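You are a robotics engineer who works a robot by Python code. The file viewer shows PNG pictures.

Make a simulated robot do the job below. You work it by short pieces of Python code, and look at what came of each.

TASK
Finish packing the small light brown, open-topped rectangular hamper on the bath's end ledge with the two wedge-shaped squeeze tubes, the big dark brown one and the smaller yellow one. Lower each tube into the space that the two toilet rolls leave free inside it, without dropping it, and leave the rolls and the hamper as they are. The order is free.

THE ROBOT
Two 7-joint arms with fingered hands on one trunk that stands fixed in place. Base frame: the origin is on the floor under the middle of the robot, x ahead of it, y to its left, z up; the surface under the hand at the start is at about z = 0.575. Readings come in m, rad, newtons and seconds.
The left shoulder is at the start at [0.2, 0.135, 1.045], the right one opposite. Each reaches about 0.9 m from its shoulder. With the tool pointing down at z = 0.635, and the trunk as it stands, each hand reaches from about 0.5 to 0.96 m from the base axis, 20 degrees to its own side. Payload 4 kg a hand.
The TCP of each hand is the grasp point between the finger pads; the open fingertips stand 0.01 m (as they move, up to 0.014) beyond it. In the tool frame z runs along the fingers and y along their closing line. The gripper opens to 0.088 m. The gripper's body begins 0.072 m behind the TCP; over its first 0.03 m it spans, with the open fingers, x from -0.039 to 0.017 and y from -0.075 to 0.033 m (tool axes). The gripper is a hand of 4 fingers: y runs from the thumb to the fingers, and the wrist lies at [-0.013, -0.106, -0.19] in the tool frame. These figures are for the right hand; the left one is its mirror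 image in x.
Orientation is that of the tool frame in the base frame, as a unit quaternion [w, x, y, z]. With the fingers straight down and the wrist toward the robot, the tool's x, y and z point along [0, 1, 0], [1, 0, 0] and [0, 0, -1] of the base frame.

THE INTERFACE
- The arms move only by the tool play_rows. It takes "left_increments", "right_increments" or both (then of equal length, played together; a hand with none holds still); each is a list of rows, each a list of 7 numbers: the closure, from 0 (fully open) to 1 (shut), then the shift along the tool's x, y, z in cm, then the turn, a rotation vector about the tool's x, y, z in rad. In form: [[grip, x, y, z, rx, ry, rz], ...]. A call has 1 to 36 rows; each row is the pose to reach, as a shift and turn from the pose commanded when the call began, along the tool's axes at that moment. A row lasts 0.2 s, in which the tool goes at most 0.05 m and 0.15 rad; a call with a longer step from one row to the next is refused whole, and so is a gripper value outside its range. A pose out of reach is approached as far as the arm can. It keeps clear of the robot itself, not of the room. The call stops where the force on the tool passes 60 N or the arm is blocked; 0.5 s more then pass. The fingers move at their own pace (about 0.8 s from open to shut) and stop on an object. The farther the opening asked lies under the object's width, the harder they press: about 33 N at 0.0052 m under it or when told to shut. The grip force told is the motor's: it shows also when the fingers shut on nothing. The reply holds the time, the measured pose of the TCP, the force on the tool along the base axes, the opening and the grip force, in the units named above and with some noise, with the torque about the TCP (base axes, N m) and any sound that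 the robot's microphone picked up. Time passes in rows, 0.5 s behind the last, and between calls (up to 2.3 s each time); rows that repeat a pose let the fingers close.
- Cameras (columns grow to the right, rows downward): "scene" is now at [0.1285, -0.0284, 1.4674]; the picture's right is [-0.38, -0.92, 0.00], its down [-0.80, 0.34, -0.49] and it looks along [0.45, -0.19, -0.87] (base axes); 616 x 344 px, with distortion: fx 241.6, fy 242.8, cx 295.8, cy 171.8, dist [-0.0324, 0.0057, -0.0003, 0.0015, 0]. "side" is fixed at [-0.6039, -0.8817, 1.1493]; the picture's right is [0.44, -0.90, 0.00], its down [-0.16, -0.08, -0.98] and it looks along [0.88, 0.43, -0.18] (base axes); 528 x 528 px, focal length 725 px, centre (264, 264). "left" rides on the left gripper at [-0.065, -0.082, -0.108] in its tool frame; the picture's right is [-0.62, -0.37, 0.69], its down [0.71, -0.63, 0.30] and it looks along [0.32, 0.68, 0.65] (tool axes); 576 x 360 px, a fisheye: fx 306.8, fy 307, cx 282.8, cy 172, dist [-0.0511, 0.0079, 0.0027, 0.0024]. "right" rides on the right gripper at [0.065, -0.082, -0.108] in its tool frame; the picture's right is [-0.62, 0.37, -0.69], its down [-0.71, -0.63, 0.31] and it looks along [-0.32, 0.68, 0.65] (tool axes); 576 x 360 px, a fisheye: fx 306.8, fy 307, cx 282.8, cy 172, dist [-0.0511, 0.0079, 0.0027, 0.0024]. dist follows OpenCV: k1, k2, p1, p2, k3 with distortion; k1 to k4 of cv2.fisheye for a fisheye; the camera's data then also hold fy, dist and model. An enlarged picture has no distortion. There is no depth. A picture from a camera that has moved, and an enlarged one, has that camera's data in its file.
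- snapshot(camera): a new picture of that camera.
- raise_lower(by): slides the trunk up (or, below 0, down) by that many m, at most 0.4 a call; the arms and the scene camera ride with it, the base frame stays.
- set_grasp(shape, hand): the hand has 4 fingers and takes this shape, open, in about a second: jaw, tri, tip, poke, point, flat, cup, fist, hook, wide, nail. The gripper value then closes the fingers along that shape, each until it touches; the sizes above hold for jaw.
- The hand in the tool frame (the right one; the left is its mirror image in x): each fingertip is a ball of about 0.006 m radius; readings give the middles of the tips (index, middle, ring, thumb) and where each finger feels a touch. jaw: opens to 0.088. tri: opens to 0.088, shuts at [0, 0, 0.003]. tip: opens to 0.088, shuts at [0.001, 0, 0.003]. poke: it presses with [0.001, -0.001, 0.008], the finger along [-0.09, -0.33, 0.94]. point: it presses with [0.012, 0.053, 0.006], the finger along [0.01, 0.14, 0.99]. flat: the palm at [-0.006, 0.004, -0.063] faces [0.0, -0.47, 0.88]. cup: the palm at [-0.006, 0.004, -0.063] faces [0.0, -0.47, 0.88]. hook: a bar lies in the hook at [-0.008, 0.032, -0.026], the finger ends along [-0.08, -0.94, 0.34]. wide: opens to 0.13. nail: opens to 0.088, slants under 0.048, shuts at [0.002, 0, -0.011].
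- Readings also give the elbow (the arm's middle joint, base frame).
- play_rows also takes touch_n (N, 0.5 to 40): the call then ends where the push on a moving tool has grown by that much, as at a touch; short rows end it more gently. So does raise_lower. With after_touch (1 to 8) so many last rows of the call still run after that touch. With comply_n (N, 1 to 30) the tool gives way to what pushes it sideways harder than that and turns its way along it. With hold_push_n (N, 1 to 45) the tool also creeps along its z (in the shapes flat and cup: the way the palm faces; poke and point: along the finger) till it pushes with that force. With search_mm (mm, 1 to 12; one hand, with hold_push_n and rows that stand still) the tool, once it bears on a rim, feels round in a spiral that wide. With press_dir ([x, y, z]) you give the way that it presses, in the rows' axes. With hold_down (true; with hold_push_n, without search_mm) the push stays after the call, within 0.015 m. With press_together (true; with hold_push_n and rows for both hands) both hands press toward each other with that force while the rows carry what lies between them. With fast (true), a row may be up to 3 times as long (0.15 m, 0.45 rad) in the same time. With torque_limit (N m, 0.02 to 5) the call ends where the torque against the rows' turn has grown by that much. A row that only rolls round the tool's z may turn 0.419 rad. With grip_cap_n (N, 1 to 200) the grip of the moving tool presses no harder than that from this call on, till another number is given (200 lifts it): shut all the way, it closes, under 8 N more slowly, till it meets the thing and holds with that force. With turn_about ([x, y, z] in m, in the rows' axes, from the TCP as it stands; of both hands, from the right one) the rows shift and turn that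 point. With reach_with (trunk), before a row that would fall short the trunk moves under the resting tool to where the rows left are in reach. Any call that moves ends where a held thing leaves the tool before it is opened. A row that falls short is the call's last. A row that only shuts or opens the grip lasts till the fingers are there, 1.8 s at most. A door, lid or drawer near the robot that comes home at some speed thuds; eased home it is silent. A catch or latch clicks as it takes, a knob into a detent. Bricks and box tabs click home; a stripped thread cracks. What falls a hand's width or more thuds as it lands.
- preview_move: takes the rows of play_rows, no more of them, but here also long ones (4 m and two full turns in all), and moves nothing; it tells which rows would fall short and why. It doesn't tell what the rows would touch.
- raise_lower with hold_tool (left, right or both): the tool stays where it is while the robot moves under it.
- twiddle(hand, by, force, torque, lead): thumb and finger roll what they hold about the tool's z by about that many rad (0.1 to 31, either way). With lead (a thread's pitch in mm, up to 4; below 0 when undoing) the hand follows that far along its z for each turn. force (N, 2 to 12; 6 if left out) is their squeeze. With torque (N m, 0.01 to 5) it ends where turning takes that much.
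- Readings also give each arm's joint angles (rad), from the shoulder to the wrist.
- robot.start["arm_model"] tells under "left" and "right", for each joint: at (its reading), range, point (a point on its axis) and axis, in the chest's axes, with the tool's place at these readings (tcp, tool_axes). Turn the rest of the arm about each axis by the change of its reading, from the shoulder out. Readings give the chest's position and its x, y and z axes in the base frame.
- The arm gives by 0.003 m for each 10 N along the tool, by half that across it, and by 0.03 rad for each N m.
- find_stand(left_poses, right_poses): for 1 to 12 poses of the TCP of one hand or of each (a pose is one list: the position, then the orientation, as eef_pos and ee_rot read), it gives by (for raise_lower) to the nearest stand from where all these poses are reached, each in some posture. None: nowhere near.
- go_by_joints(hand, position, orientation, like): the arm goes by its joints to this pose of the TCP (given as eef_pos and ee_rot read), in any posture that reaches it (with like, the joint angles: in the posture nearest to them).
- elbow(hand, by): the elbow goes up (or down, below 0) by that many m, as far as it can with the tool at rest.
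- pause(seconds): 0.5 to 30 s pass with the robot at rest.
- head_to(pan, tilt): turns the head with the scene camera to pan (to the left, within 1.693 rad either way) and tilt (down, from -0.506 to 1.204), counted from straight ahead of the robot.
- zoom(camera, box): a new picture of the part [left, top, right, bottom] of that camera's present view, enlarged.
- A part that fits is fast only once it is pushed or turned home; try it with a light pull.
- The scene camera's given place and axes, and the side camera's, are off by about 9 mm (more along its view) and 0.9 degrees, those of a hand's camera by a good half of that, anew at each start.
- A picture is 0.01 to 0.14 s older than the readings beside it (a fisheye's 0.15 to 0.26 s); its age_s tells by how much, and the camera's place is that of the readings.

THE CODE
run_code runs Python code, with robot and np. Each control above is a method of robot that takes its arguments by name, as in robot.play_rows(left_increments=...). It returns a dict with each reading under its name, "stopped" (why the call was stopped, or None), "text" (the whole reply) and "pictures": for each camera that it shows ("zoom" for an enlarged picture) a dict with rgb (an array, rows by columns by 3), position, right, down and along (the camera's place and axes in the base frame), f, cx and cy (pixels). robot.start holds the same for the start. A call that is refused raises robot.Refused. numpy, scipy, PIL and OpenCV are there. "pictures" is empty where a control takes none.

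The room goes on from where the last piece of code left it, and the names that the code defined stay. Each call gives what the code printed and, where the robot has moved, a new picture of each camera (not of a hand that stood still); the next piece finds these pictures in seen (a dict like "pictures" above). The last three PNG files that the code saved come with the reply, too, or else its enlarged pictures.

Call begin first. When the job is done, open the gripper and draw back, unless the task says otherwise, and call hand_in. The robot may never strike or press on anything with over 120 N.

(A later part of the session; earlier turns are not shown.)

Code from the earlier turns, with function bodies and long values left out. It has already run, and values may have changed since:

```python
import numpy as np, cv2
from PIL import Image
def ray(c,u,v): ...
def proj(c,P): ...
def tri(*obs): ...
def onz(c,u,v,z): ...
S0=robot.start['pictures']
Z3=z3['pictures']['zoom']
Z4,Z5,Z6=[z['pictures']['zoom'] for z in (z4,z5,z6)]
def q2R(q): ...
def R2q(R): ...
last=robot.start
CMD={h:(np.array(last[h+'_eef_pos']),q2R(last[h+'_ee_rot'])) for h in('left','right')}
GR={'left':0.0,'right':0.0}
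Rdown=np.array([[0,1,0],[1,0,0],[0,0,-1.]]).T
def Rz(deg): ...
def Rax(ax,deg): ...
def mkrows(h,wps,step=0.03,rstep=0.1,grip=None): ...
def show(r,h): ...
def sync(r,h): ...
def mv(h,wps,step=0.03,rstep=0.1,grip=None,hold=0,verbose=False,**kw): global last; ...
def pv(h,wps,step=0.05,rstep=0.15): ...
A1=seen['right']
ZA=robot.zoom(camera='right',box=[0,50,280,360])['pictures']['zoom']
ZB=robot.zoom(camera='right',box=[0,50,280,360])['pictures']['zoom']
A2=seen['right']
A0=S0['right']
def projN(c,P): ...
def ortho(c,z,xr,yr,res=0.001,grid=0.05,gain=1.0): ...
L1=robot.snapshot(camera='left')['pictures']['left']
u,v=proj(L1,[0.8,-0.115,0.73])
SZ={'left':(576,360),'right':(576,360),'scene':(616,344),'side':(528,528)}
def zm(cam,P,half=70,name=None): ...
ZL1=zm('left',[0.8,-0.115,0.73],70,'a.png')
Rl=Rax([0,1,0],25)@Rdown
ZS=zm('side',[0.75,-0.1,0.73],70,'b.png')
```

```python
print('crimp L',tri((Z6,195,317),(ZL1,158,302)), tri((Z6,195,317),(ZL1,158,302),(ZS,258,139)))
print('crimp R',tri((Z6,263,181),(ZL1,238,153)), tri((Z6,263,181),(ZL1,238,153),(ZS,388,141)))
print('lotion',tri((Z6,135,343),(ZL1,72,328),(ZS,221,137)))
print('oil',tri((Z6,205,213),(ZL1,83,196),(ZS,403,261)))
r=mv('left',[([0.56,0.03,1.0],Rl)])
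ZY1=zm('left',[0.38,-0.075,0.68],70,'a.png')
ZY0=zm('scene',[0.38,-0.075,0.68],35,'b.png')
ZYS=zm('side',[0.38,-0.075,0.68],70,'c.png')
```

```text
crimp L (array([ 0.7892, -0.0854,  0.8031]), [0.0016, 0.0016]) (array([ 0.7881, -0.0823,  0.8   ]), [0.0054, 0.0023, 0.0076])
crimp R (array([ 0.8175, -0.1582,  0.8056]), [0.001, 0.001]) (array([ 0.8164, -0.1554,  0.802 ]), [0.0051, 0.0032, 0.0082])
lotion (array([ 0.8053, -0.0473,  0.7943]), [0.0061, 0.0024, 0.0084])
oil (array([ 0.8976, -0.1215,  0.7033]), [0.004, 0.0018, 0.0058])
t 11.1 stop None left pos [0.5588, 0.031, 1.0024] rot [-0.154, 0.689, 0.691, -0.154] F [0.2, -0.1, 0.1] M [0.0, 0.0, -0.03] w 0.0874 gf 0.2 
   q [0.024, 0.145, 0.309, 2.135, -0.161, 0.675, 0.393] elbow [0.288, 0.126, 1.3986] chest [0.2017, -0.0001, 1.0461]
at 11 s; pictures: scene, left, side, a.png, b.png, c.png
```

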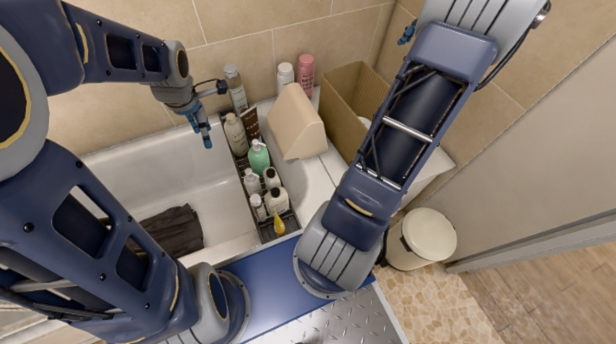

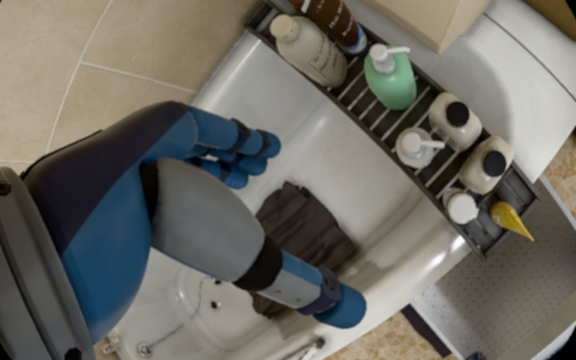

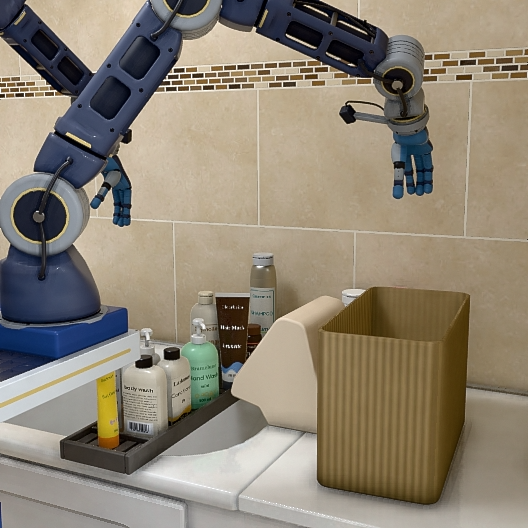

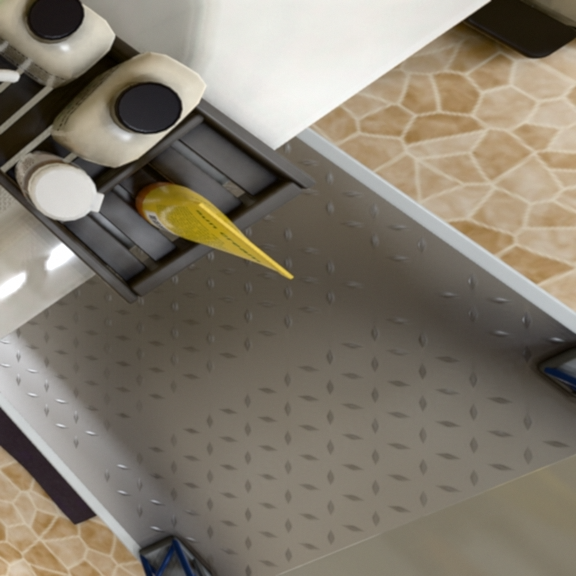

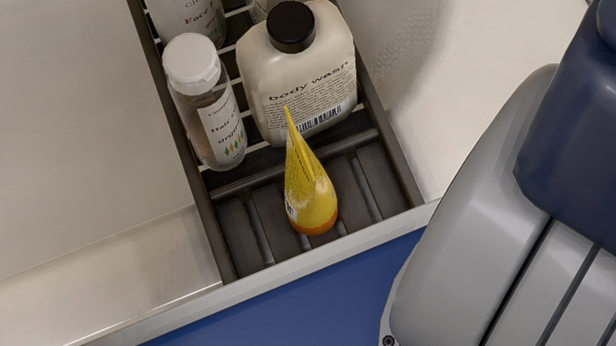

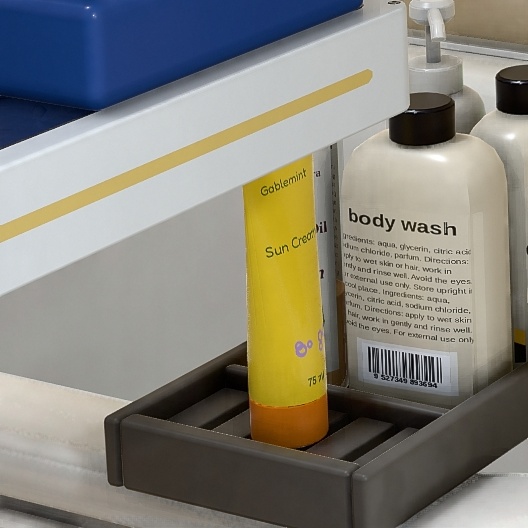

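```python
print('crimp near',tri((ZY1,292,277),(Z3,497,448)),tri((ZY1,292,277),(Z3,497,448),(ZY0,316,180)))
print('crimp far',tri((ZY1,198,203),(ZY0,285,105)))
print('hair oil cap',tri((ZY1,60,191),(Z3,338,330),(ZY0,190,58)))
print('bodywash cap',tri((ZY1,149,107),(Z3,385,299),(ZY0,291,21),(ZYS,421,100)))
print('plate edge', onz(ZY0,440,200,0.83),onz(ZY0,60,346,0.83), onz(ZYS,408,3,0.83), onz(ZYS,408,3,0.85))
Rl2=Rz(-70)@Rax([0,1,0],5)@Rdown
pv('left',[([0.52,0.07,0.95],Rl2)])
for yaw in (90,-90,110,70):
  for tilt in (0,15,30):
    R=Rax([0,1,0],tilt)@Rz(yaw)@Rdown
    r=robot.find_stand(right_poses=[[0.38,-0.075,0.72]+R2q(R),[0.38,-0.075,0.82]+R2q(R)])
    print(yaw,tilt,r['text'])
```

```text
crimp near (array([ 0.3713, -0.0805,  0.7535]), [0.0009, 0.0009]) (array([ 0.3612, -0.0779,  0.7294]), [0.0054, 0.0015, 0.0048])
crimp far (array([ 0.4168, -0.0779,  0.7277]), [0.0055, 0.0055])
hair oil cap (array([ 0.4701, -0.0299,  0.7323]), [0.0053, 0.001, 0.0048])
bodywash cap (array([ 0.4745, -0.1021,  0.7361]), [0.0071, 0.0041, 0.0083, 0.0044])
plate edge [ 0.2925 -0.1254  0.83  ] [0.2979 0.0852 0.83  ] [ 0.349  -0.1841  0.83  ] [ 0.2893 -0.2278  0.85  ]
every row is in reach
left fingertips at the last pose, as now bent (base frame): [[0.531, 0.023, 0.945], [0.545, 0.027, 0.943], [0.558, 0.031, 0.946], [0.502, 0.117, 0.954]]
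90 0 by: 0.2
90 15 by: 0.1
90 30 by: 0.0
-90 0 by: 0.1
-90 15 by: 0.0
-90 30 by: 0.0
110 0 by: 0.2
110 15 by: 0.0
110 30 by: 0.0
70 0 by: 0.2
70 15 by: 0.2
70 30 by: 0.1
at 11 s; pictures: scene, side
```

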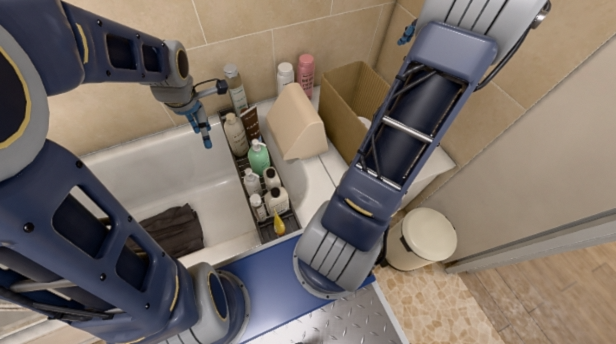

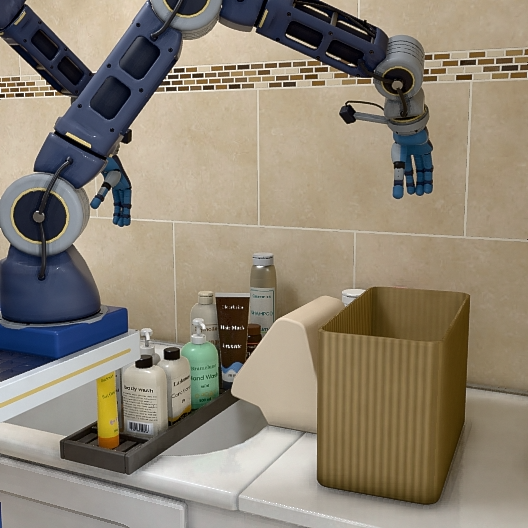

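```python
r=mv('left',[([0.52,0.07,0.95],Rl2)])
ZY2=zm('left',[0.39,-0.075,0.68],70,'a.png')
print({a:b for a,b in ZY2.items() if a!='rgb'})
```

```text
t 14.0 stop None left pos [0.5182, 0.07, 0.9503] rot [-0.042, 0.984, 0.174, -0.01] F [0.4, 0.0, -0.3] M [0.01, 0.02, 0.01] w 0.0874 gf 0.0 
   q [0.649, 0.192, 0.616, 2.398, 0.841, 0.583, -1.986] elbow [0.2924, 0.1778, 1.3929] chest [0.2017, -0.0001, 1.0461]
{'position': array([0.4346, 0.1146, 1.0657]), 'right': array([-0.7306,  0.1891, -0.6562]), 'down': array([ 0.4482,  0.8577, -0.2518]), 'along': array([ 0.5152, -0.4781, -0.7113]), 'f': 626.8, 'cx': -251.7, 'cy': 498.5, 'age_s': 0.181}
at 14 s; pictures: scene, left, side, a.png
```

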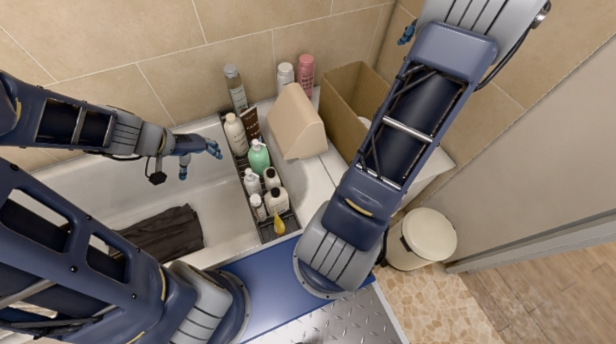

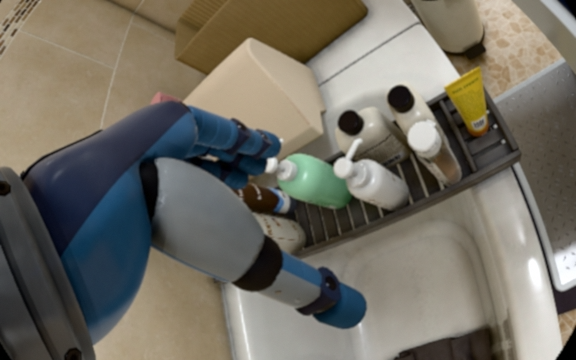

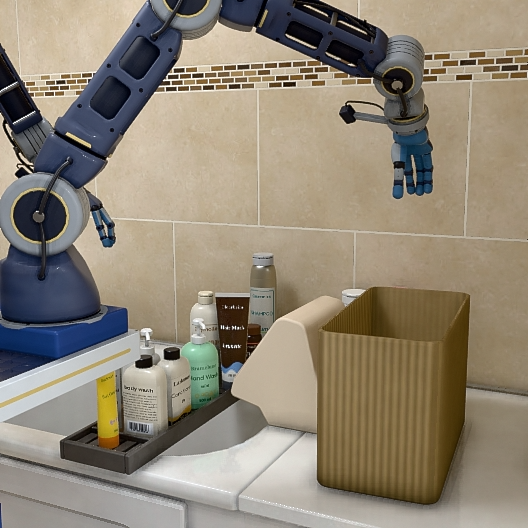

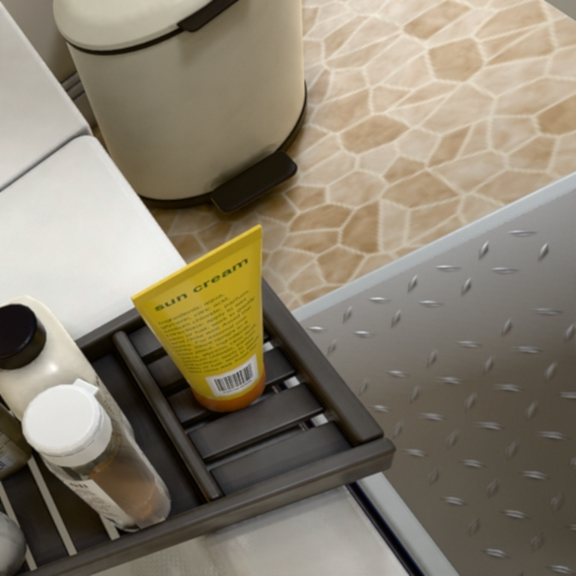

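```python
print('near',tri((ZY2,261,226),(ZY1,292,277),(Z3,497,448)),tri((ZY2,261,226),(ZY1,292,277)))
print('far',tri((ZY2,132,298),(ZY1,198,203)),tri((ZY2,132,298),(ZY0,285,105)))
print('base',tri((ZY2,230,388),(ZY1,157,205)), tri((ZY2,230,388),(ZYS,289,433)))
print('oil cap',tri((ZY2,61,420),(ZY1,60,191)))
def fs(poses,h='right'):
    r=robot.find_stand(**{h+'_poses':[list(map(float,p))+R2q(R) for p,R in poses]}); return r['text']
Rb=Rz(21)@Rdown
print('brown',fs([([0.80,-0.12,0.77],Rb),([0.80,-0.12,1.05],Rb)]))
for yaw in (4,-20,20):
    Rh=Rz(yaw)@Rdown
    print('hamper',yaw,fs([([0.76,-0.56,0.70],Rh),([0.76,-0.56,1.05],Rh)]), fs([([0.76,-0.56,0.70],Rh)]),fs([([0.76,-0.56,1.05],Rh)]))
```

```text
near (array([ 0.3628, -0.081 ,  0.7419]), [0.007, 0.0026, 0.0049]) (array([ 0.3588, -0.084 ,  0.7369]), [0.0044, 0.0044])
far (array([ 0.4153, -0.0841,  0.7389]), [0.0051, 0.0051]) (array([ 0.409 , -0.0734,  0.7554]), [0.0042, 0.0042])
base (array([ 0.3885, -0.0805,  0.587 ]), [0.0056, 0.0056]) (array([ 0.3843, -0.0802,  0.5946]), [0.0002, 0.0002])
oil cap (array([ 0.469 , -0.0374,  0.7486]), [0.0052, 0.0052])
brown by: 0.0
hamper 4 by: None by: -0.1 by: 0.2
hamper -20 by: 0.0 by: -0.1 by: 0.2
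hamper 20 by: None by: None by: None
at 14 s; pictures: scene, side
```

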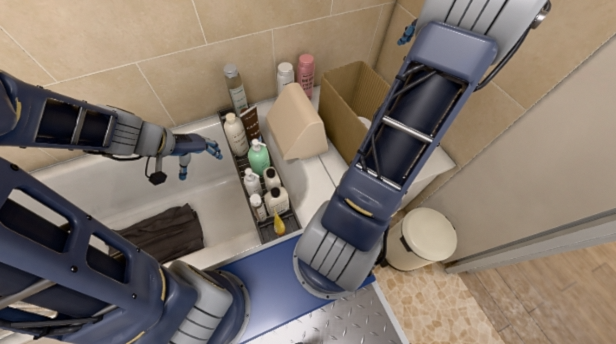

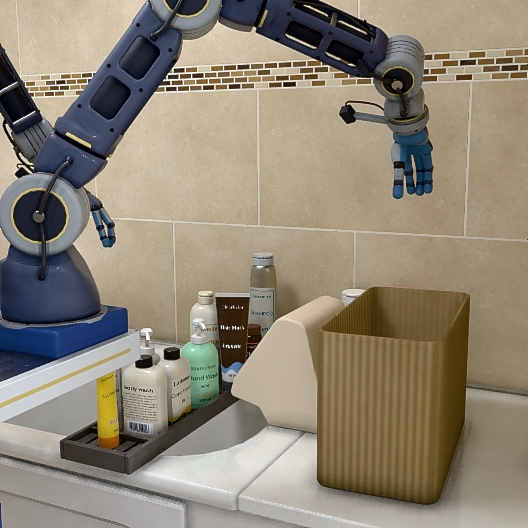

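```python
Rl3=Rz(-100)@Rax([0,1,0],-25)@Rdown
pv('left',[([0.60,0.05,1.05],Rz(-70)@Rdown),([0.60,0.02,1.10],Rl3)])
r=mv('left',[([0.60,0.05,1.05],Rz(-70)@Rdown),([0.60,0.02,1.10],Rl3)])
p,R=CMD['right']
def drawtool(c,p,R,name):
    im=c['rgb'].copy()
    def P(t): return tuple(int(round(a)) for a in proj(c,p+R@np.array(t)))
    for t,col in (((0,0,0),(255,0,0)),((0.065,-0.082,-0.108),(0,255,0)),((-0.013,-0.106,-0.19),(255,255,0))):
        cv2.circle(im,P(t),3,col,-1)
    for z in np.arange(0,-0.21,-0.02):
        cv2.line(im,P((-0.08,-0.06,z)),P((0.1,-0.06,z)),(0,255,255),1)
    for x in np.arange(-0.08,0.101,0.02):
        cv2.line(im,P((x,-0.06,0)),P((x,-0.06,-0.2)),(0,255,255) if abs(x)>1e-6 else (255,0,0),1)
    im=cv2.addWeighted(im,0.5,c['rgb'],0.5,0)
    Image.fromarray(im).save(name)
ZH=zm('side',p+R@np.array([0,-0.06,-0.1]),85); drawtool(ZH,p,R,'a.png')
ZH2=zm('left',p+R@np.array([0,-0.06,-0.1]),90,'b.png')
```

```text
every row is in reach
left fingertips at the last pose, as now bent (base frame): [[0.587, -0.023, 1.12], [0.6, -0.027, 1.119], [0.614, -0.028, 1.122], [0.607, 0.065, 1.079]]
t 16.9 stop None left pos [0.599, 0.0196, 1.1009] rot [0.215, 0.973, -0.086, -0.018] F [0.2, 0.4, 0.5] M [-0.03, -0.03, -0.02] w 0.0874 gf 0.0 
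   q [0.71, 0.429, 0.757, 1.803, 0.803, 1.332, -2.053] elbow [0.3488, 0.2323, 1.362] chest [0.2013, -0.0014, 1.0443]
at 17 s; pictures: scene, left, side, a.png, b.png
```

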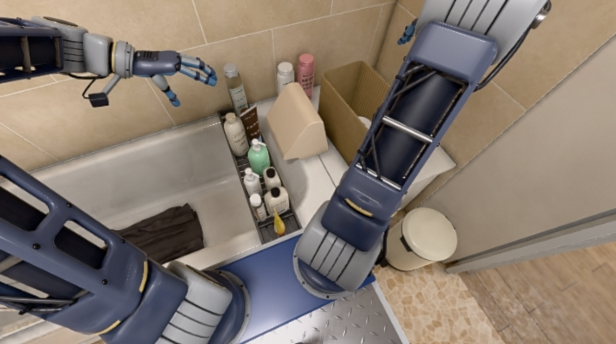

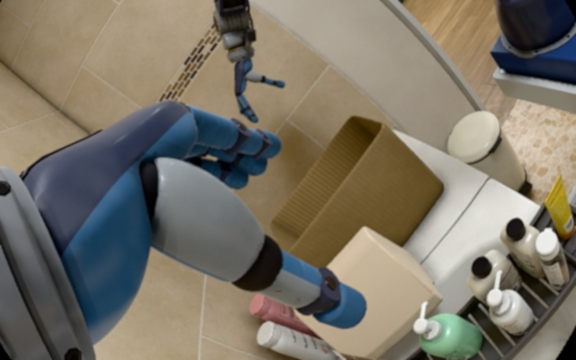

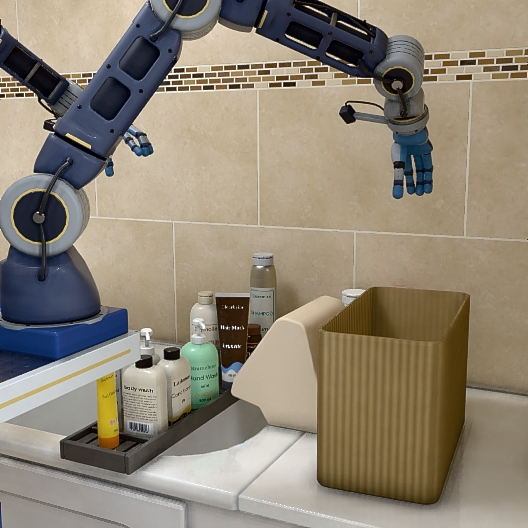

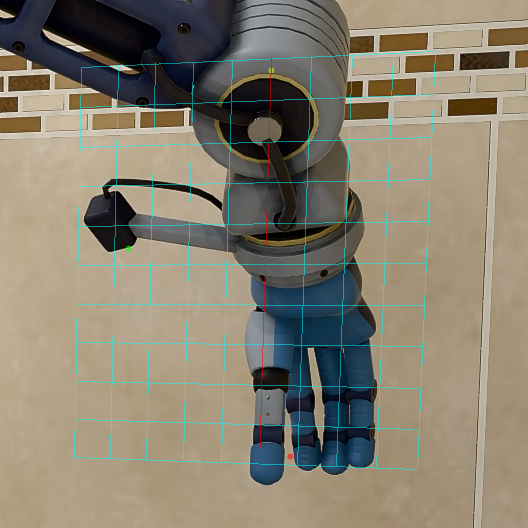

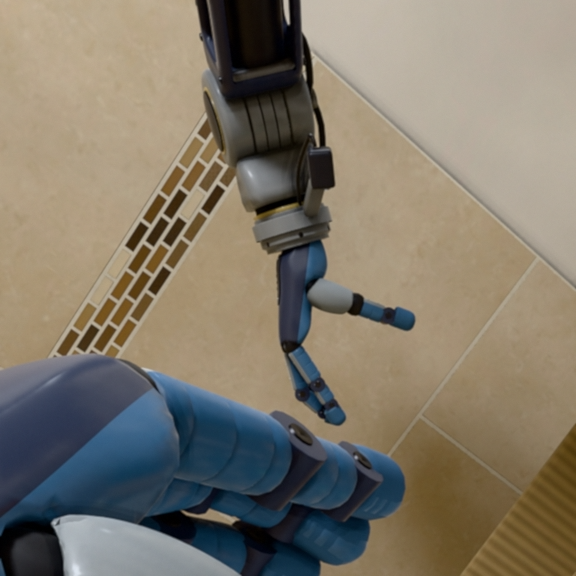

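```python
print('screen foot',onz(Z3,203,404,0.575))
ims=[]
for pan,tilt in ((0.7,0.0),(-0.5,-0.2),(0.1,-0.5)):
    robot.head_to(pan=pan,tilt=tilt)
    ims.append(robot.snapshot(camera='scene')['pictures']['scene']['rgb'])
Image.fromarray(np.vstack(ims)).save('a.png')
r=robot.head_to(pan=-0.394,tilt=1.056)
```

```text
screen foot [0.4191 0.3713 0.575 ]
at 24 s; pictures: scene, side, a.png
```

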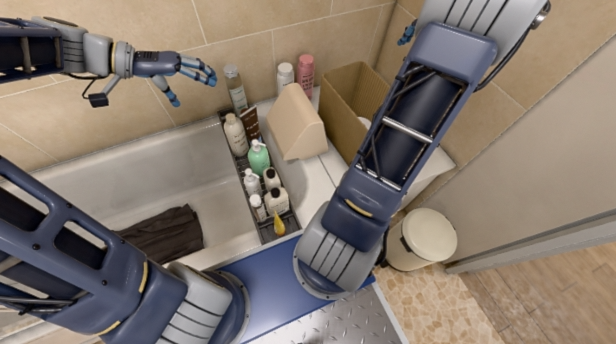

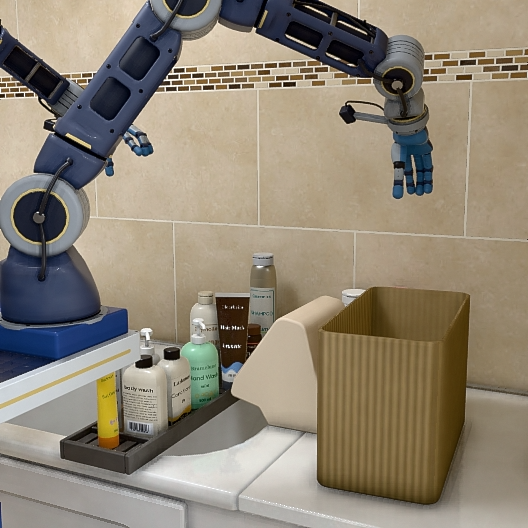

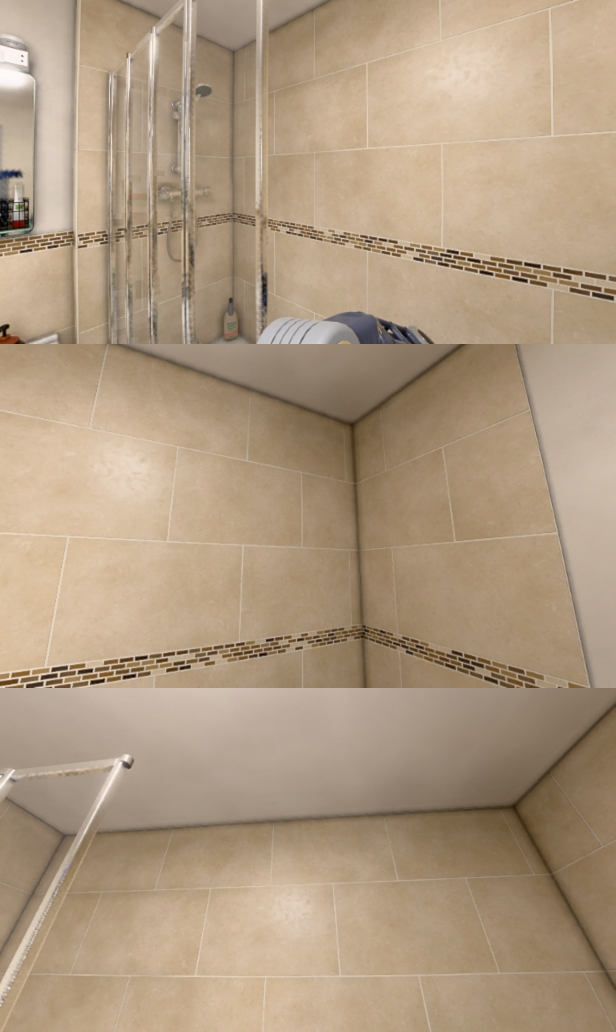

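```python
r=mv('left',[([0.68,0.10,1.05],Rz(-20)@Rdown)])
def trunk(by,**kw):
    global last
    c0=np.array(last['chest position'])
    r=robot.raise_lower(by=by,**kw); last=r
    for h in ('left','right'):
        sync(r,h)
    show(r,'right'); print(r['trunk travel left (down, up)'])
    return r
r=trunk(0.2)
Ry=Rz(90)@Rdown
pv('right',[([0.52,-0.30,1.08],Rz(45)@Rdown),([0.40,-0.081,0.90],Ry),([0.387,-0.081,0.80],Ry),([0.387,-0.081,0.715],Ry)])
```

```text
t 27.3 stop None left pos [0.681, 0.098, 1.0495] rot [0.0, 0.819, 0.574, 0.003] F [0.1, 0.1, 0.3] M [0.02, 0.0, -0.02] w 0.0874 gf 0.1 
   q [0.342, 0.185, 0.347, 2.005, 0.429, 0.379, -0.724] elbow [0.297, 0.1581, 1.3919] chest [0.2013, -0.0014, 1.0443]
t 30.3 stop None right pos [0.5823, -0.562, 1.2596] rot [0.001, 0.707, 0.707, 0.001] F [-0.1, 0.3, 0.4] M [-0.02, -0.03, -0.01] w 0.0876 gf 0.1 
   q [0.998, 0.506, -0.021, 1.461, 0.712, 0.929, -1.384] elbow [0.3161, -0.3104, 1.537] chest [0.2019, -0.0004, 1.2412]
[-0.7, 0.07]
right hand would fall short: row 13, 14 (row 13: joint 4 at its end (1 is at the shoulder); short by 0.034 m and 0.087 rad; another posture of the arm reaches the last pose; with reach_with the robot looks for a place from which the rows are in reach)
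right fingertips at the last pose, as now bent (base frame): [[0.38, -0.03, 0.715], [0.394, -0.029, 0.714], [0.408, -0.029, 0.717], [0.385, -0.129, 0.716]]
at 30 s; pictures: scene, right, left, side
```

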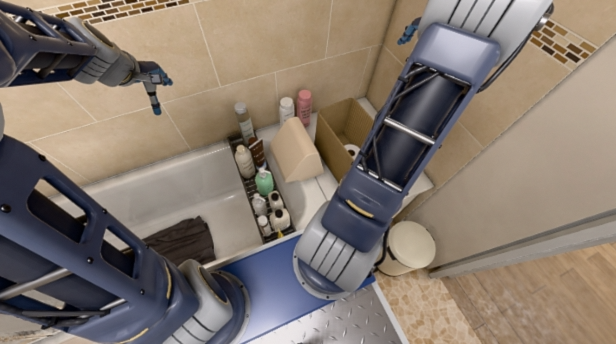

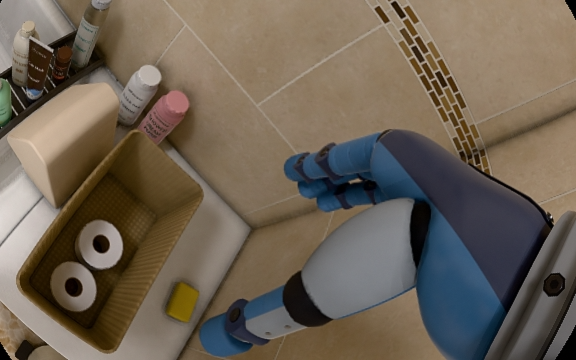

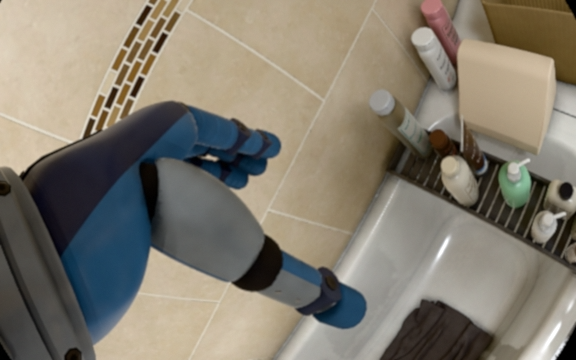

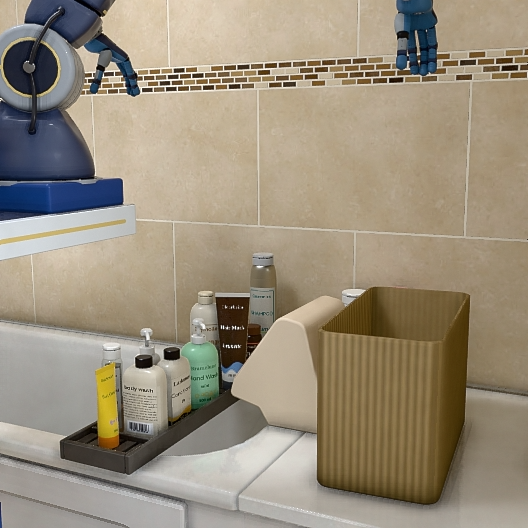

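```python
path=[([0.56,-0.30,1.06],Rz(45)@Rdown),([0.48,-0.11,0.88],Ry),([0.39,-0.081,0.81],Ry)]
r=pv('right',path+[([0.387,-0.081,0.715],Ry)])
if r['text'].startswith('every'):
    r=mv('right',path[:2],step=0.035)
```

```text
every row is in reach
right fingertips at the last pose, as now bent (base frame): [[0.38, -0.03, 0.715], [0.394, -0.029, 0.714], [0.408, -0.029, 0.717], [0.385, -0.129, 0.716]]
!! err 0.0052 0.005
t 34.4 stop None right pos [0.4779, -0.1096, 0.8847] rot [0.001, -0.002, 1.0, 0.001] F [0.7, -0.6, 0.1] M [0.0, 0.03, 0.02] w 0.0876 gf 0.1 
   q [0.831, 1.182, 0.562, 2.309, 0.609, 0.073, -2.695] elbow [0.4474, -0.3751, 1.3529] chest [0.2009, -0.0003, 1.2445]
t: 34.4
left_eef_pos: [0.6805, 0.0986, 1.2504]
left_ee_rot: [0.0, 0.819, 0.574, 0.002]
left_contact_force: [-0.3, -0.4, -0.1]
left_moment: [0.0, 0.0, 0.01]
left_grip_width: 0.0874
left_grasp_force: 0.1
left_shape: jaw
left_fingertips: [[-0.0048, 0.0491, 0.0017], [0.0088, 0.0495, 0.003], [0.0235, 0.0506, 0.0], [-0.0003, -0.0499, 0.0012]]
left_joint angles: [0.358, 0.185, 0.363, 2.002, 0.421, 0.382, -0.717]
left_elbow: [0.3003, 0.1572, 1.5898]
right_eef_pos: [0.4779, -0.1096, 0.8847]
right_ee_rot: [0.001, -0.002, 1.0, 0.001]
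right_contact_force: [0.7, -0.6, 0.1]
right_moment: [0.0, 0.03, 0.02]
right_grip_width: 0.0876
right_grasp_force: 0.1
right_shape: jaw
right_fingertips: [[0.005, 0.0487, 0.0026], [-0.009, 0.05, 0.0035], [-0.0224, 0.0499, 0.0], [0.0003, -0.0498, 0.0012]]
right_joint angles: [0.831, 1.182, 0.562, 2.309, 0.609, 0.073, -2.695]
right_elbow: [0.4474, -0.3751, 1.3529]
right joints allow a turn about the tool's z of: [0.873, -3.316]
trunk travel left (down, up): [-0.7, 0.07]
chest position: [0.2009, -0.0003, 1.2445]
chest axes: [[1.0, -0.0002, -0.0014], [0.0002, 1.0, 0.0002], [0.0014, -0.0002, 1.0]]
head pan, tilt: [-0.396, 1.054]
at 34 s; pictures: scene, right, side
```

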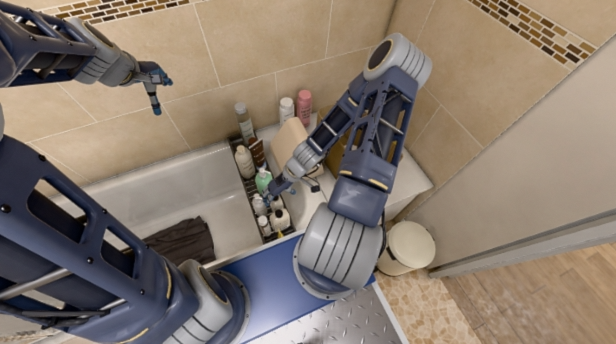

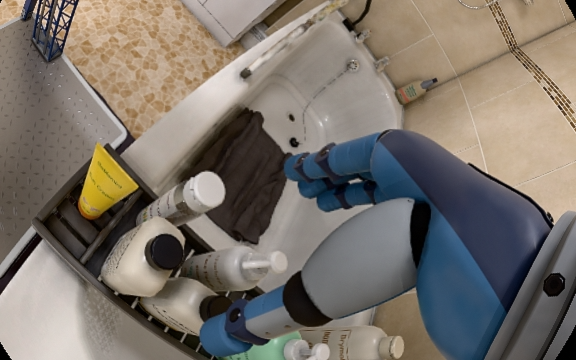

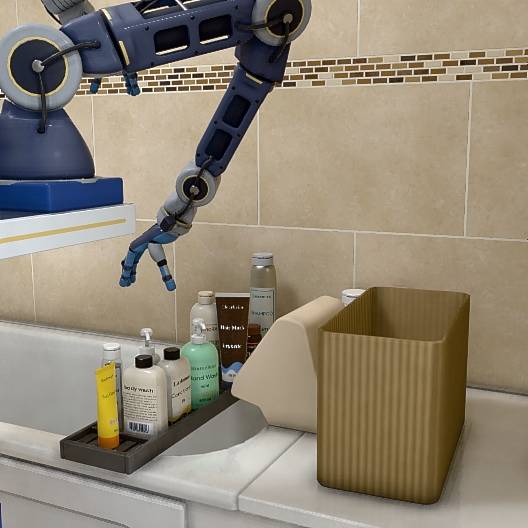

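```python
RY1=zm('right',[0.387,-0.081,0.70],60,'a.png')
r=mv('right',[([0.39,-0.081,0.81],Ry)],step=0.02,hold=2)
RY2=zm('right',[0.387,-0.081,0.72],80,'b.png')
SY=zm('side',[0.387,-0.081,0.74],80,'c.png')
for c in (RY1,RY2,SY): print(proj(c,[0.36,-0.081,0.742]),proj(c,[0.415,-0.081,0.742]))
```

```text
t 36.3 stop None right pos [0.389, -0.0798, 0.8072] rot [0.0, 0.0, 1.0, 0.002] F [-0.1, -0.3, -0.2] M [0.0, 0.01, -0.04] w 0.0876 gf 0.0 
   q [0.956, 1.55, 0.499, 2.389, 0.25, -0.29, -2.606] elbow [0.4249, -0.4191, 1.2179] chest [0.2017, -0.0003, 1.242]
[296.95924524 161.07870915] [469.12723974 314.50742877]
[304.83974616 146.82017556] [475.45431278 300.32412004]
[234.26426368 277.38923973] [298.62506023 248.70770259]
at 36 s; pictures: scene, right, side, a.png, b.png, c.png
```

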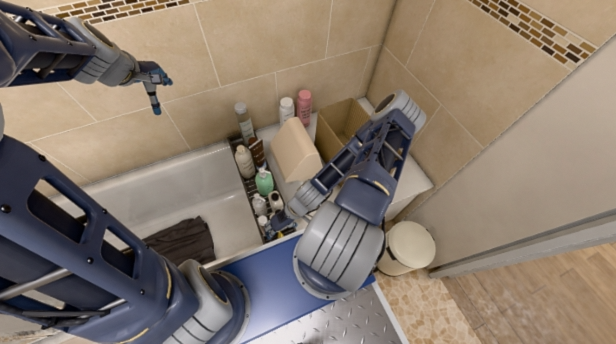

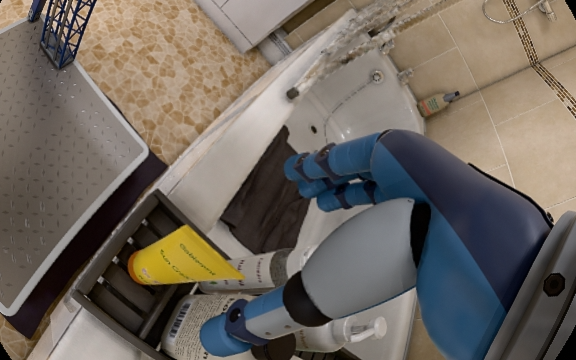

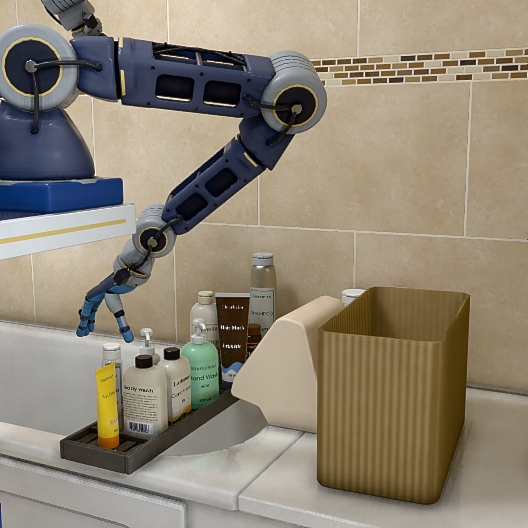

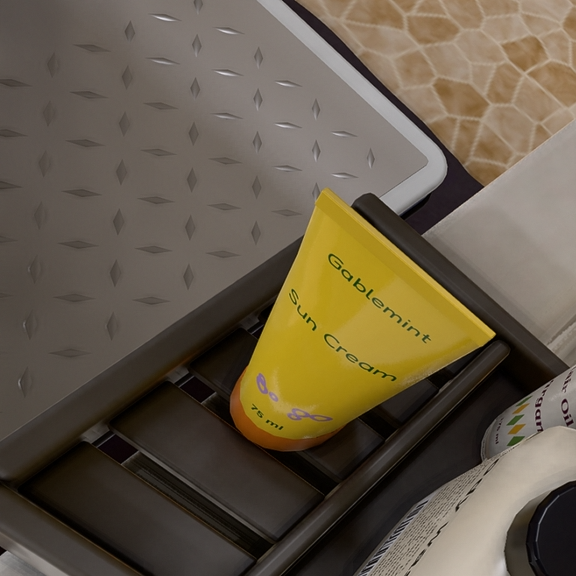

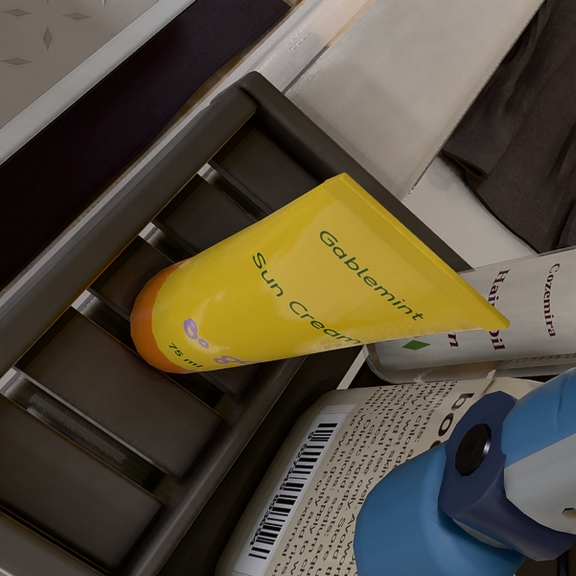

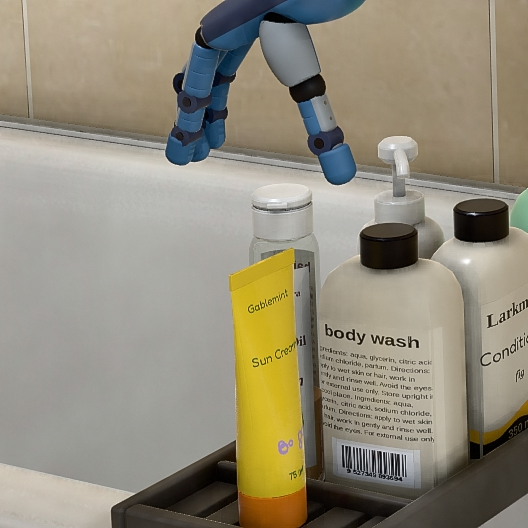

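```python
print('near',tri((RY1,326,188),(RY2,345,173)),tri((RY1,326,188),(RY2,345,173),(SY,229,276)))
print('far',tri((RY1,495,335),(RY2,510,323)),tri((RY1,495,335),(RY2,510,323),(SY,294,248)))
p=np.array(last['right_eef_pos']);R=q2R(last['right_ee_rot'])
tips=[p+R@np.array(t) for t in last['right_fingertips']]
for t in tips: print(t.round(4),'side',proj(SY,t).round(1),'right',proj(seen['right'],t).round(1))
im=cv2.resize(seen['right']['rgb'],None,fx=2,fy=2,interpolation=cv2.INTER_CUBIC)
for t in tips:
    u,v=proj(seen['right'],t); d=np.linalg.norm(t-seen['right']['position'])
    cv2.circle(im,(int(2*u+.5),int(2*v+.5)),int(2*307*0.006/d),(255,0,0),1)
Image.fromarray(im).save('a.png')
im=SY['rgb'].copy()
for t in tips:
    u,v=proj(SY,t); d=np.linalg.norm(t-SY['position'])
    cv2.circle(im,(int(u+.5),int(v+.5)),int(SY['f']*0.006/d),(255,0,0),1)
Image.fromarray(im).save('b.png')
```

```text
near (array([ 0.3695, -0.0821,  0.7461]), [0.0008, 0.0008]) (array([ 0.3684, -0.0767,  0.7389]), [0.0028, 0.0033, 0.0048])
far (array([ 0.4233, -0.0823,  0.7471]), [0.0004, 0.0004]) (array([ 0.4239, -0.077 ,  0.7397]), [0.0022, 0.0038, 0.0048])
[ 0.384  -0.0311  0.8048] side [185.  141.1] right [298.4 161.1]
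[ 0.398  -0.0298  0.8039] side [200.1 136.4] right [311.8 177. ]
[ 0.4114 -0.0299  0.8074] side [215.8 124.6] right [328.5 190.7]
[ 0.3887 -0.1296  0.8058] side [337.8 159. ] right [226.3 313.9]
at 36 s; pictures: a.png, b.png
```

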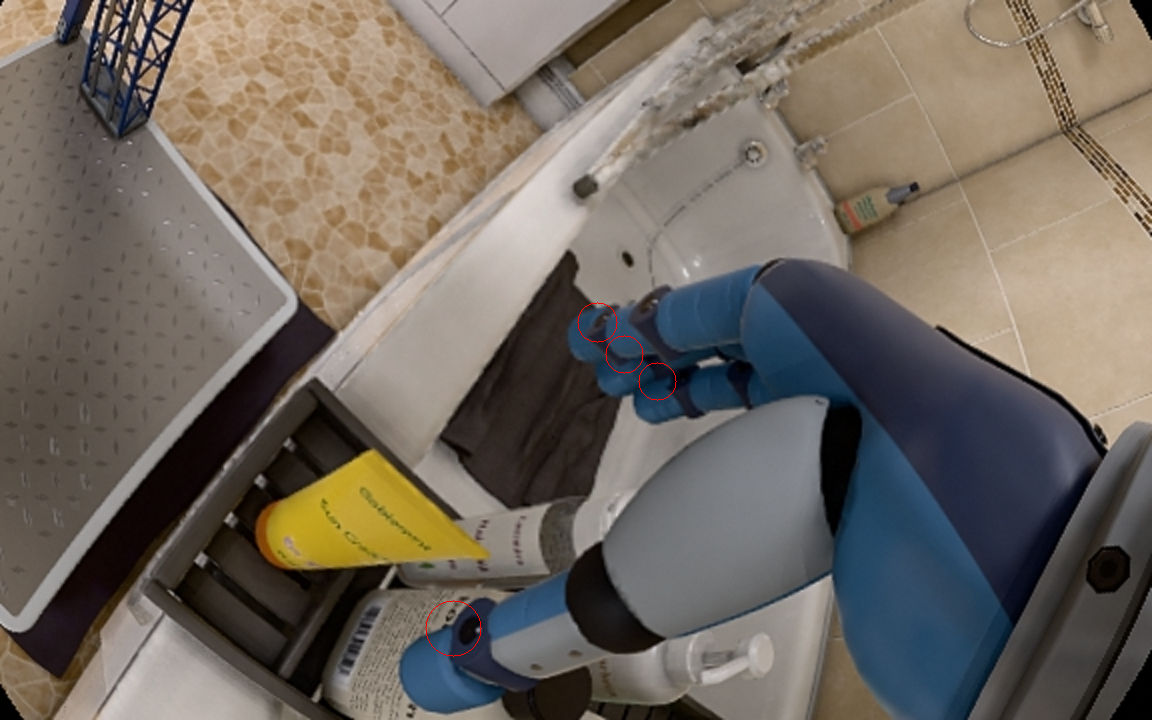

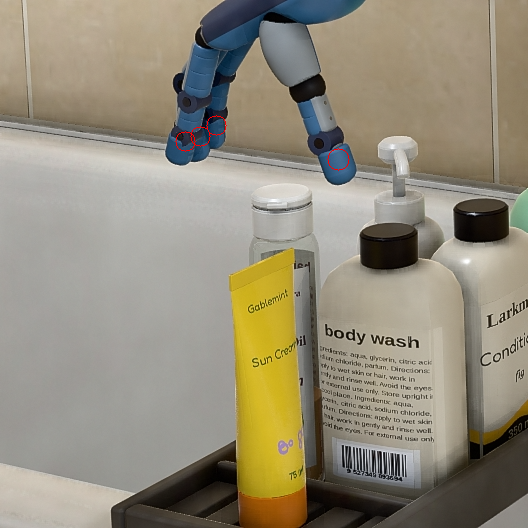

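```python
r=mv('right',[([0.391,-0.079,0.775],Ry)],step=0.01,grip=0.5,hold=2)
r=mv('right',[([0.391,-0.079,0.718],Ry)],step=0.005,hold=2,touch_n=4)
print(r['right_fingertips'])
RY3=zm('right',[0.391,-0.079,0.72],90,'a.png')
SY=zm('side',[0.391,-0.079,0.71],60,'b.png')
LY=zm('left',[0.391,-0.079,0.71],40,'c.png')
```

```text
t 37.7 stop None right pos [0.3897, -0.0768, 0.7752] rot [0.0, 0.0, 1.0, 0.002] F [0.1, 0.1, 0.0] M [0.01, -0.03, 0.01] w 0.0432 gf 0.0 
   q [0.944, 1.637, 0.468, 2.299, 0.208, -0.283, -2.606] elbow [0.4237, -0.4118, 1.1873] chest [0.2017, -0.0003, 1.242]
!! err 0.0041 0.004
t 41.3 stop None right pos [0.3904, -0.077, 0.7145] rot [0.0, 0.0, 1.0, 0.002] F [-0.3, 0.9, 0.3] M [-0.01, 0.02, 0.01] w 0.0438 gf 0.1 
   q [0.922, 1.772, 0.412, 2.122, 0.075, -0.234, -2.536] elbow [0.4256, -0.4033, 1.141] chest [0.2015, -0.0003, 1.2441]
t: 41.3
left_eef_pos: [0.6805, 0.0988, 1.2503]
left_ee_rot: [0.0, 0.819, 0.574, 0.002]
left_contact_force: [0.2, 0.3, 0.1]
left_mean force: [0.16, 0.0, -0.32]
left_moment: [0.0, 0.0, 0.02]
left_grip_width: 0.0874
left_grasp_force: 0.2
left_shape: jaw
left_fingertips: [[-0.0048, 0.0491, 0.0017], [0.0088, 0.0495, 0.003], [0.0235, 0.0506, 0.0], [-0.0003, -0.0499, 0.0012]]
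left_joint angles: [0.358, 0.188, 0.365, 2.004, 0.421, 0.379, -0.719]
left_elbow: [0.2983, 0.1581, 1.5932]
right_eef_pos: [0.3904, -0.077, 0.7145]
right_ee_rot: [0.0, 0.0, 1.0, 0.002]
right_contact_force: [-0.3, 0.9, 0.3]
right_mean force: [-0.04, -0.11, -0.01]
right_moment: [-0.01, 0.02, 0.01]
right_grip_width: 0.0438
right_grasp_force: 0.1
right_shape: jaw
right_fingertips: [[0.0049, 0.0263, 0.0036], [-0.0092, 0.0284, 0.003], [-0.0235, 0.029, 0.0003], [-0.0005, -0.0291, 0.0019]]
right_joint angles: [0.922, 1.772, 0.412, 2.122, 0.075, -0.234, -2.536]
right_elbow: [0.4256, -0.4033, 1.141]
right joints allow a turn about the tool's z of: [6.283, -2.967]
trunk travel left (down, up): [-0.7, 0.07]
chest position: [0.2015, -0.0003, 1.2441]
chest axes: [[1.0, 0.0, -0.0014], [0.0, 1.0, 0.0002], [0.0014, -0.0002, 1.0]]
head pan, tilt: [-0.396, 1.054]
[[0.0049, 0.0263, 0.0036], [-0.0092, 0.0284, 0.003], [-0.0235, 0.029, 0.0003], [-0.0005, -0.0291, 0.0019]]
at 41 s; pictures: scene, right, side, a.png, b.png, c.png
```

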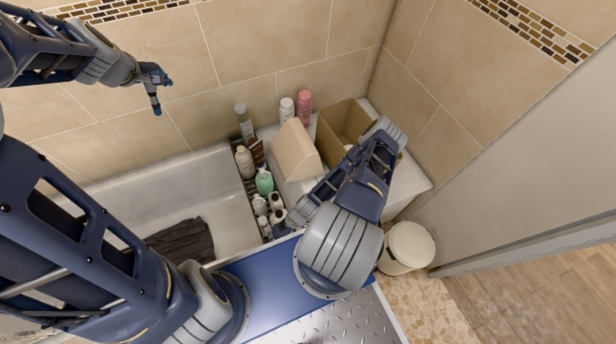

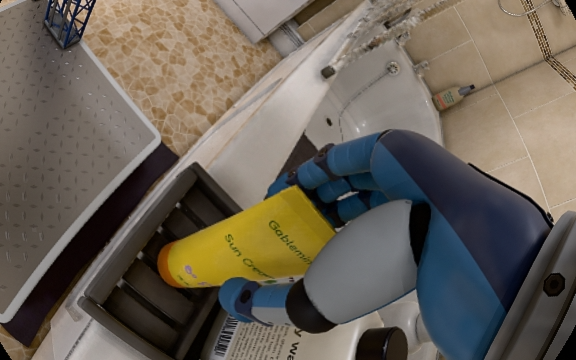

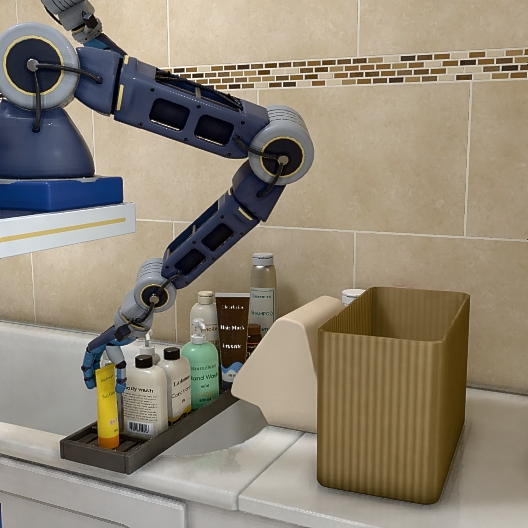

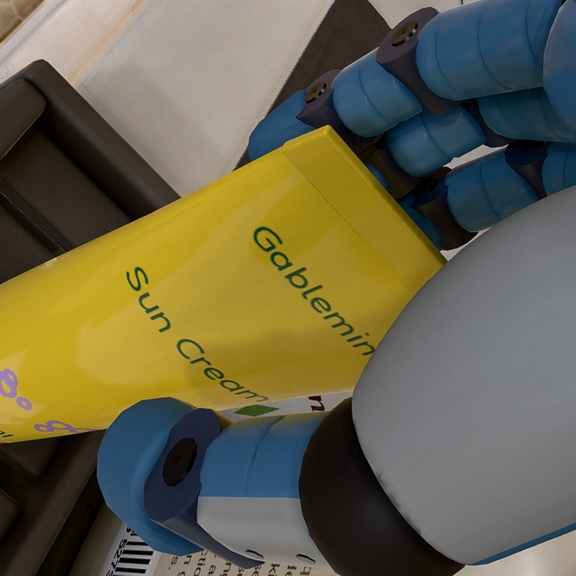

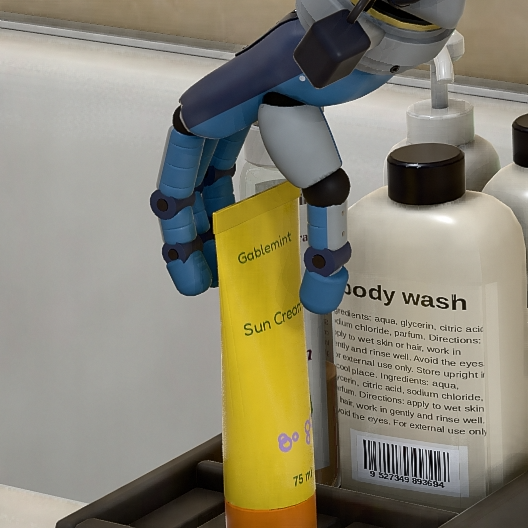

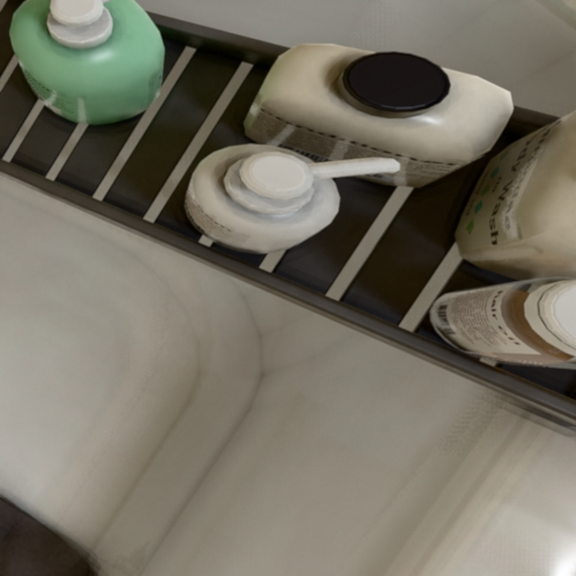

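```python
print('near',tri((RY1,326,188),(RY2,345,173),(RY3,329,126)))
p,R=CMD['right']
rows=[[g,0,-0.1,0,0,0,0] for g in (0.6,0.7,0.76,0.8,0.84,0.88,0.92,1,1,1,1)]
r=robot.play_rows(right_increments=rows,grip_cap_n=10); last=r; GR['right']=1.0; CMD['right']=(p+R@np.array([0,-0.001,0]),R)
print(r['text'])
RY4=zm('right',[0.391,-0.079,0.72],90,'a.png')
SY=zm('side',[0.391,-0.079,0.68],70,'b.png')
```

```text
near (array([ 0.3689, -0.0826,  0.7488]), [0.0018, 0.0001, 0.0018])
t: 45.5
left_eef_pos: [0.6805, 0.0988, 1.2503]
left_ee_rot: [0.0, 0.819, 0.574, 0.002]
left_contact_force: [0.0, -0.3, 0.5]
left_mean force: [-0.1, 0.19, 0.17]
left_moment: [-0.02, 0.03, 0.02]
left_grip_width: 0.0874
left_grasp_force: 0.0
left_shape: jaw
left_fingertips: [[-0.0048, 0.0491, 0.0017], [0.0088, 0.0495, 0.003], [0.0235, 0.0506, 0.0], [-0.0003, -0.0499, 0.0012]]
left_joint angles: [0.358, 0.188, 0.365, 2.004, 0.421, 0.379, -0.719]
left_elbow: [0.2983, 0.1581, 1.5932]
right_eef_pos: [0.3896, -0.0769, 0.7146]
right_ee_rot: [0.0, 0.0, 1.0, 0.002]
right_contact_force: [0.1, 0.1, 0.2]
right_mean force: [-0.06, 0.13, 0.03]
right_moment: [-0.05, 0.02, -0.04]
right_grip_width: 0.011
right_grasp_force: 10.1
right_shape: jaw
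right_fingertips: [[0.0045, 0.0111, 0.0025], [-0.0097, 0.0124, 0.0039], [-0.0228, 0.0098, 0.0002], [0.001, -0.0096, 0.0019]]
right_touch: [[0.0041, 0.0088, 0.0036], [-0.0092, 0.0065, 0.0034], [-0.0222, 0.0049, 0.0013], [0.0012, -0.0065, 0.0035]]
right_joint angles: [0.923, 1.768, 0.412, 2.122, 0.073, -0.23, -2.534]
right_elbow: [0.4188, -0.4019, 1.1377]
right joints allow a turn about the tool's z of: [6.283, -2.967]
trunk travel left (down, up): [-0.7, 0.07]
chest position: [0.2015, -0.0003, 1.2441]
chest axes: [[1.0, 0.0, -0.0014], [0.0, 1.0, 0.0002], [0.0014, -0.0002, 1.0]]
head pan, tilt: [-0.396, 1.054]
at 46 s; pictures: scene, right, side, a.png, b.png
```

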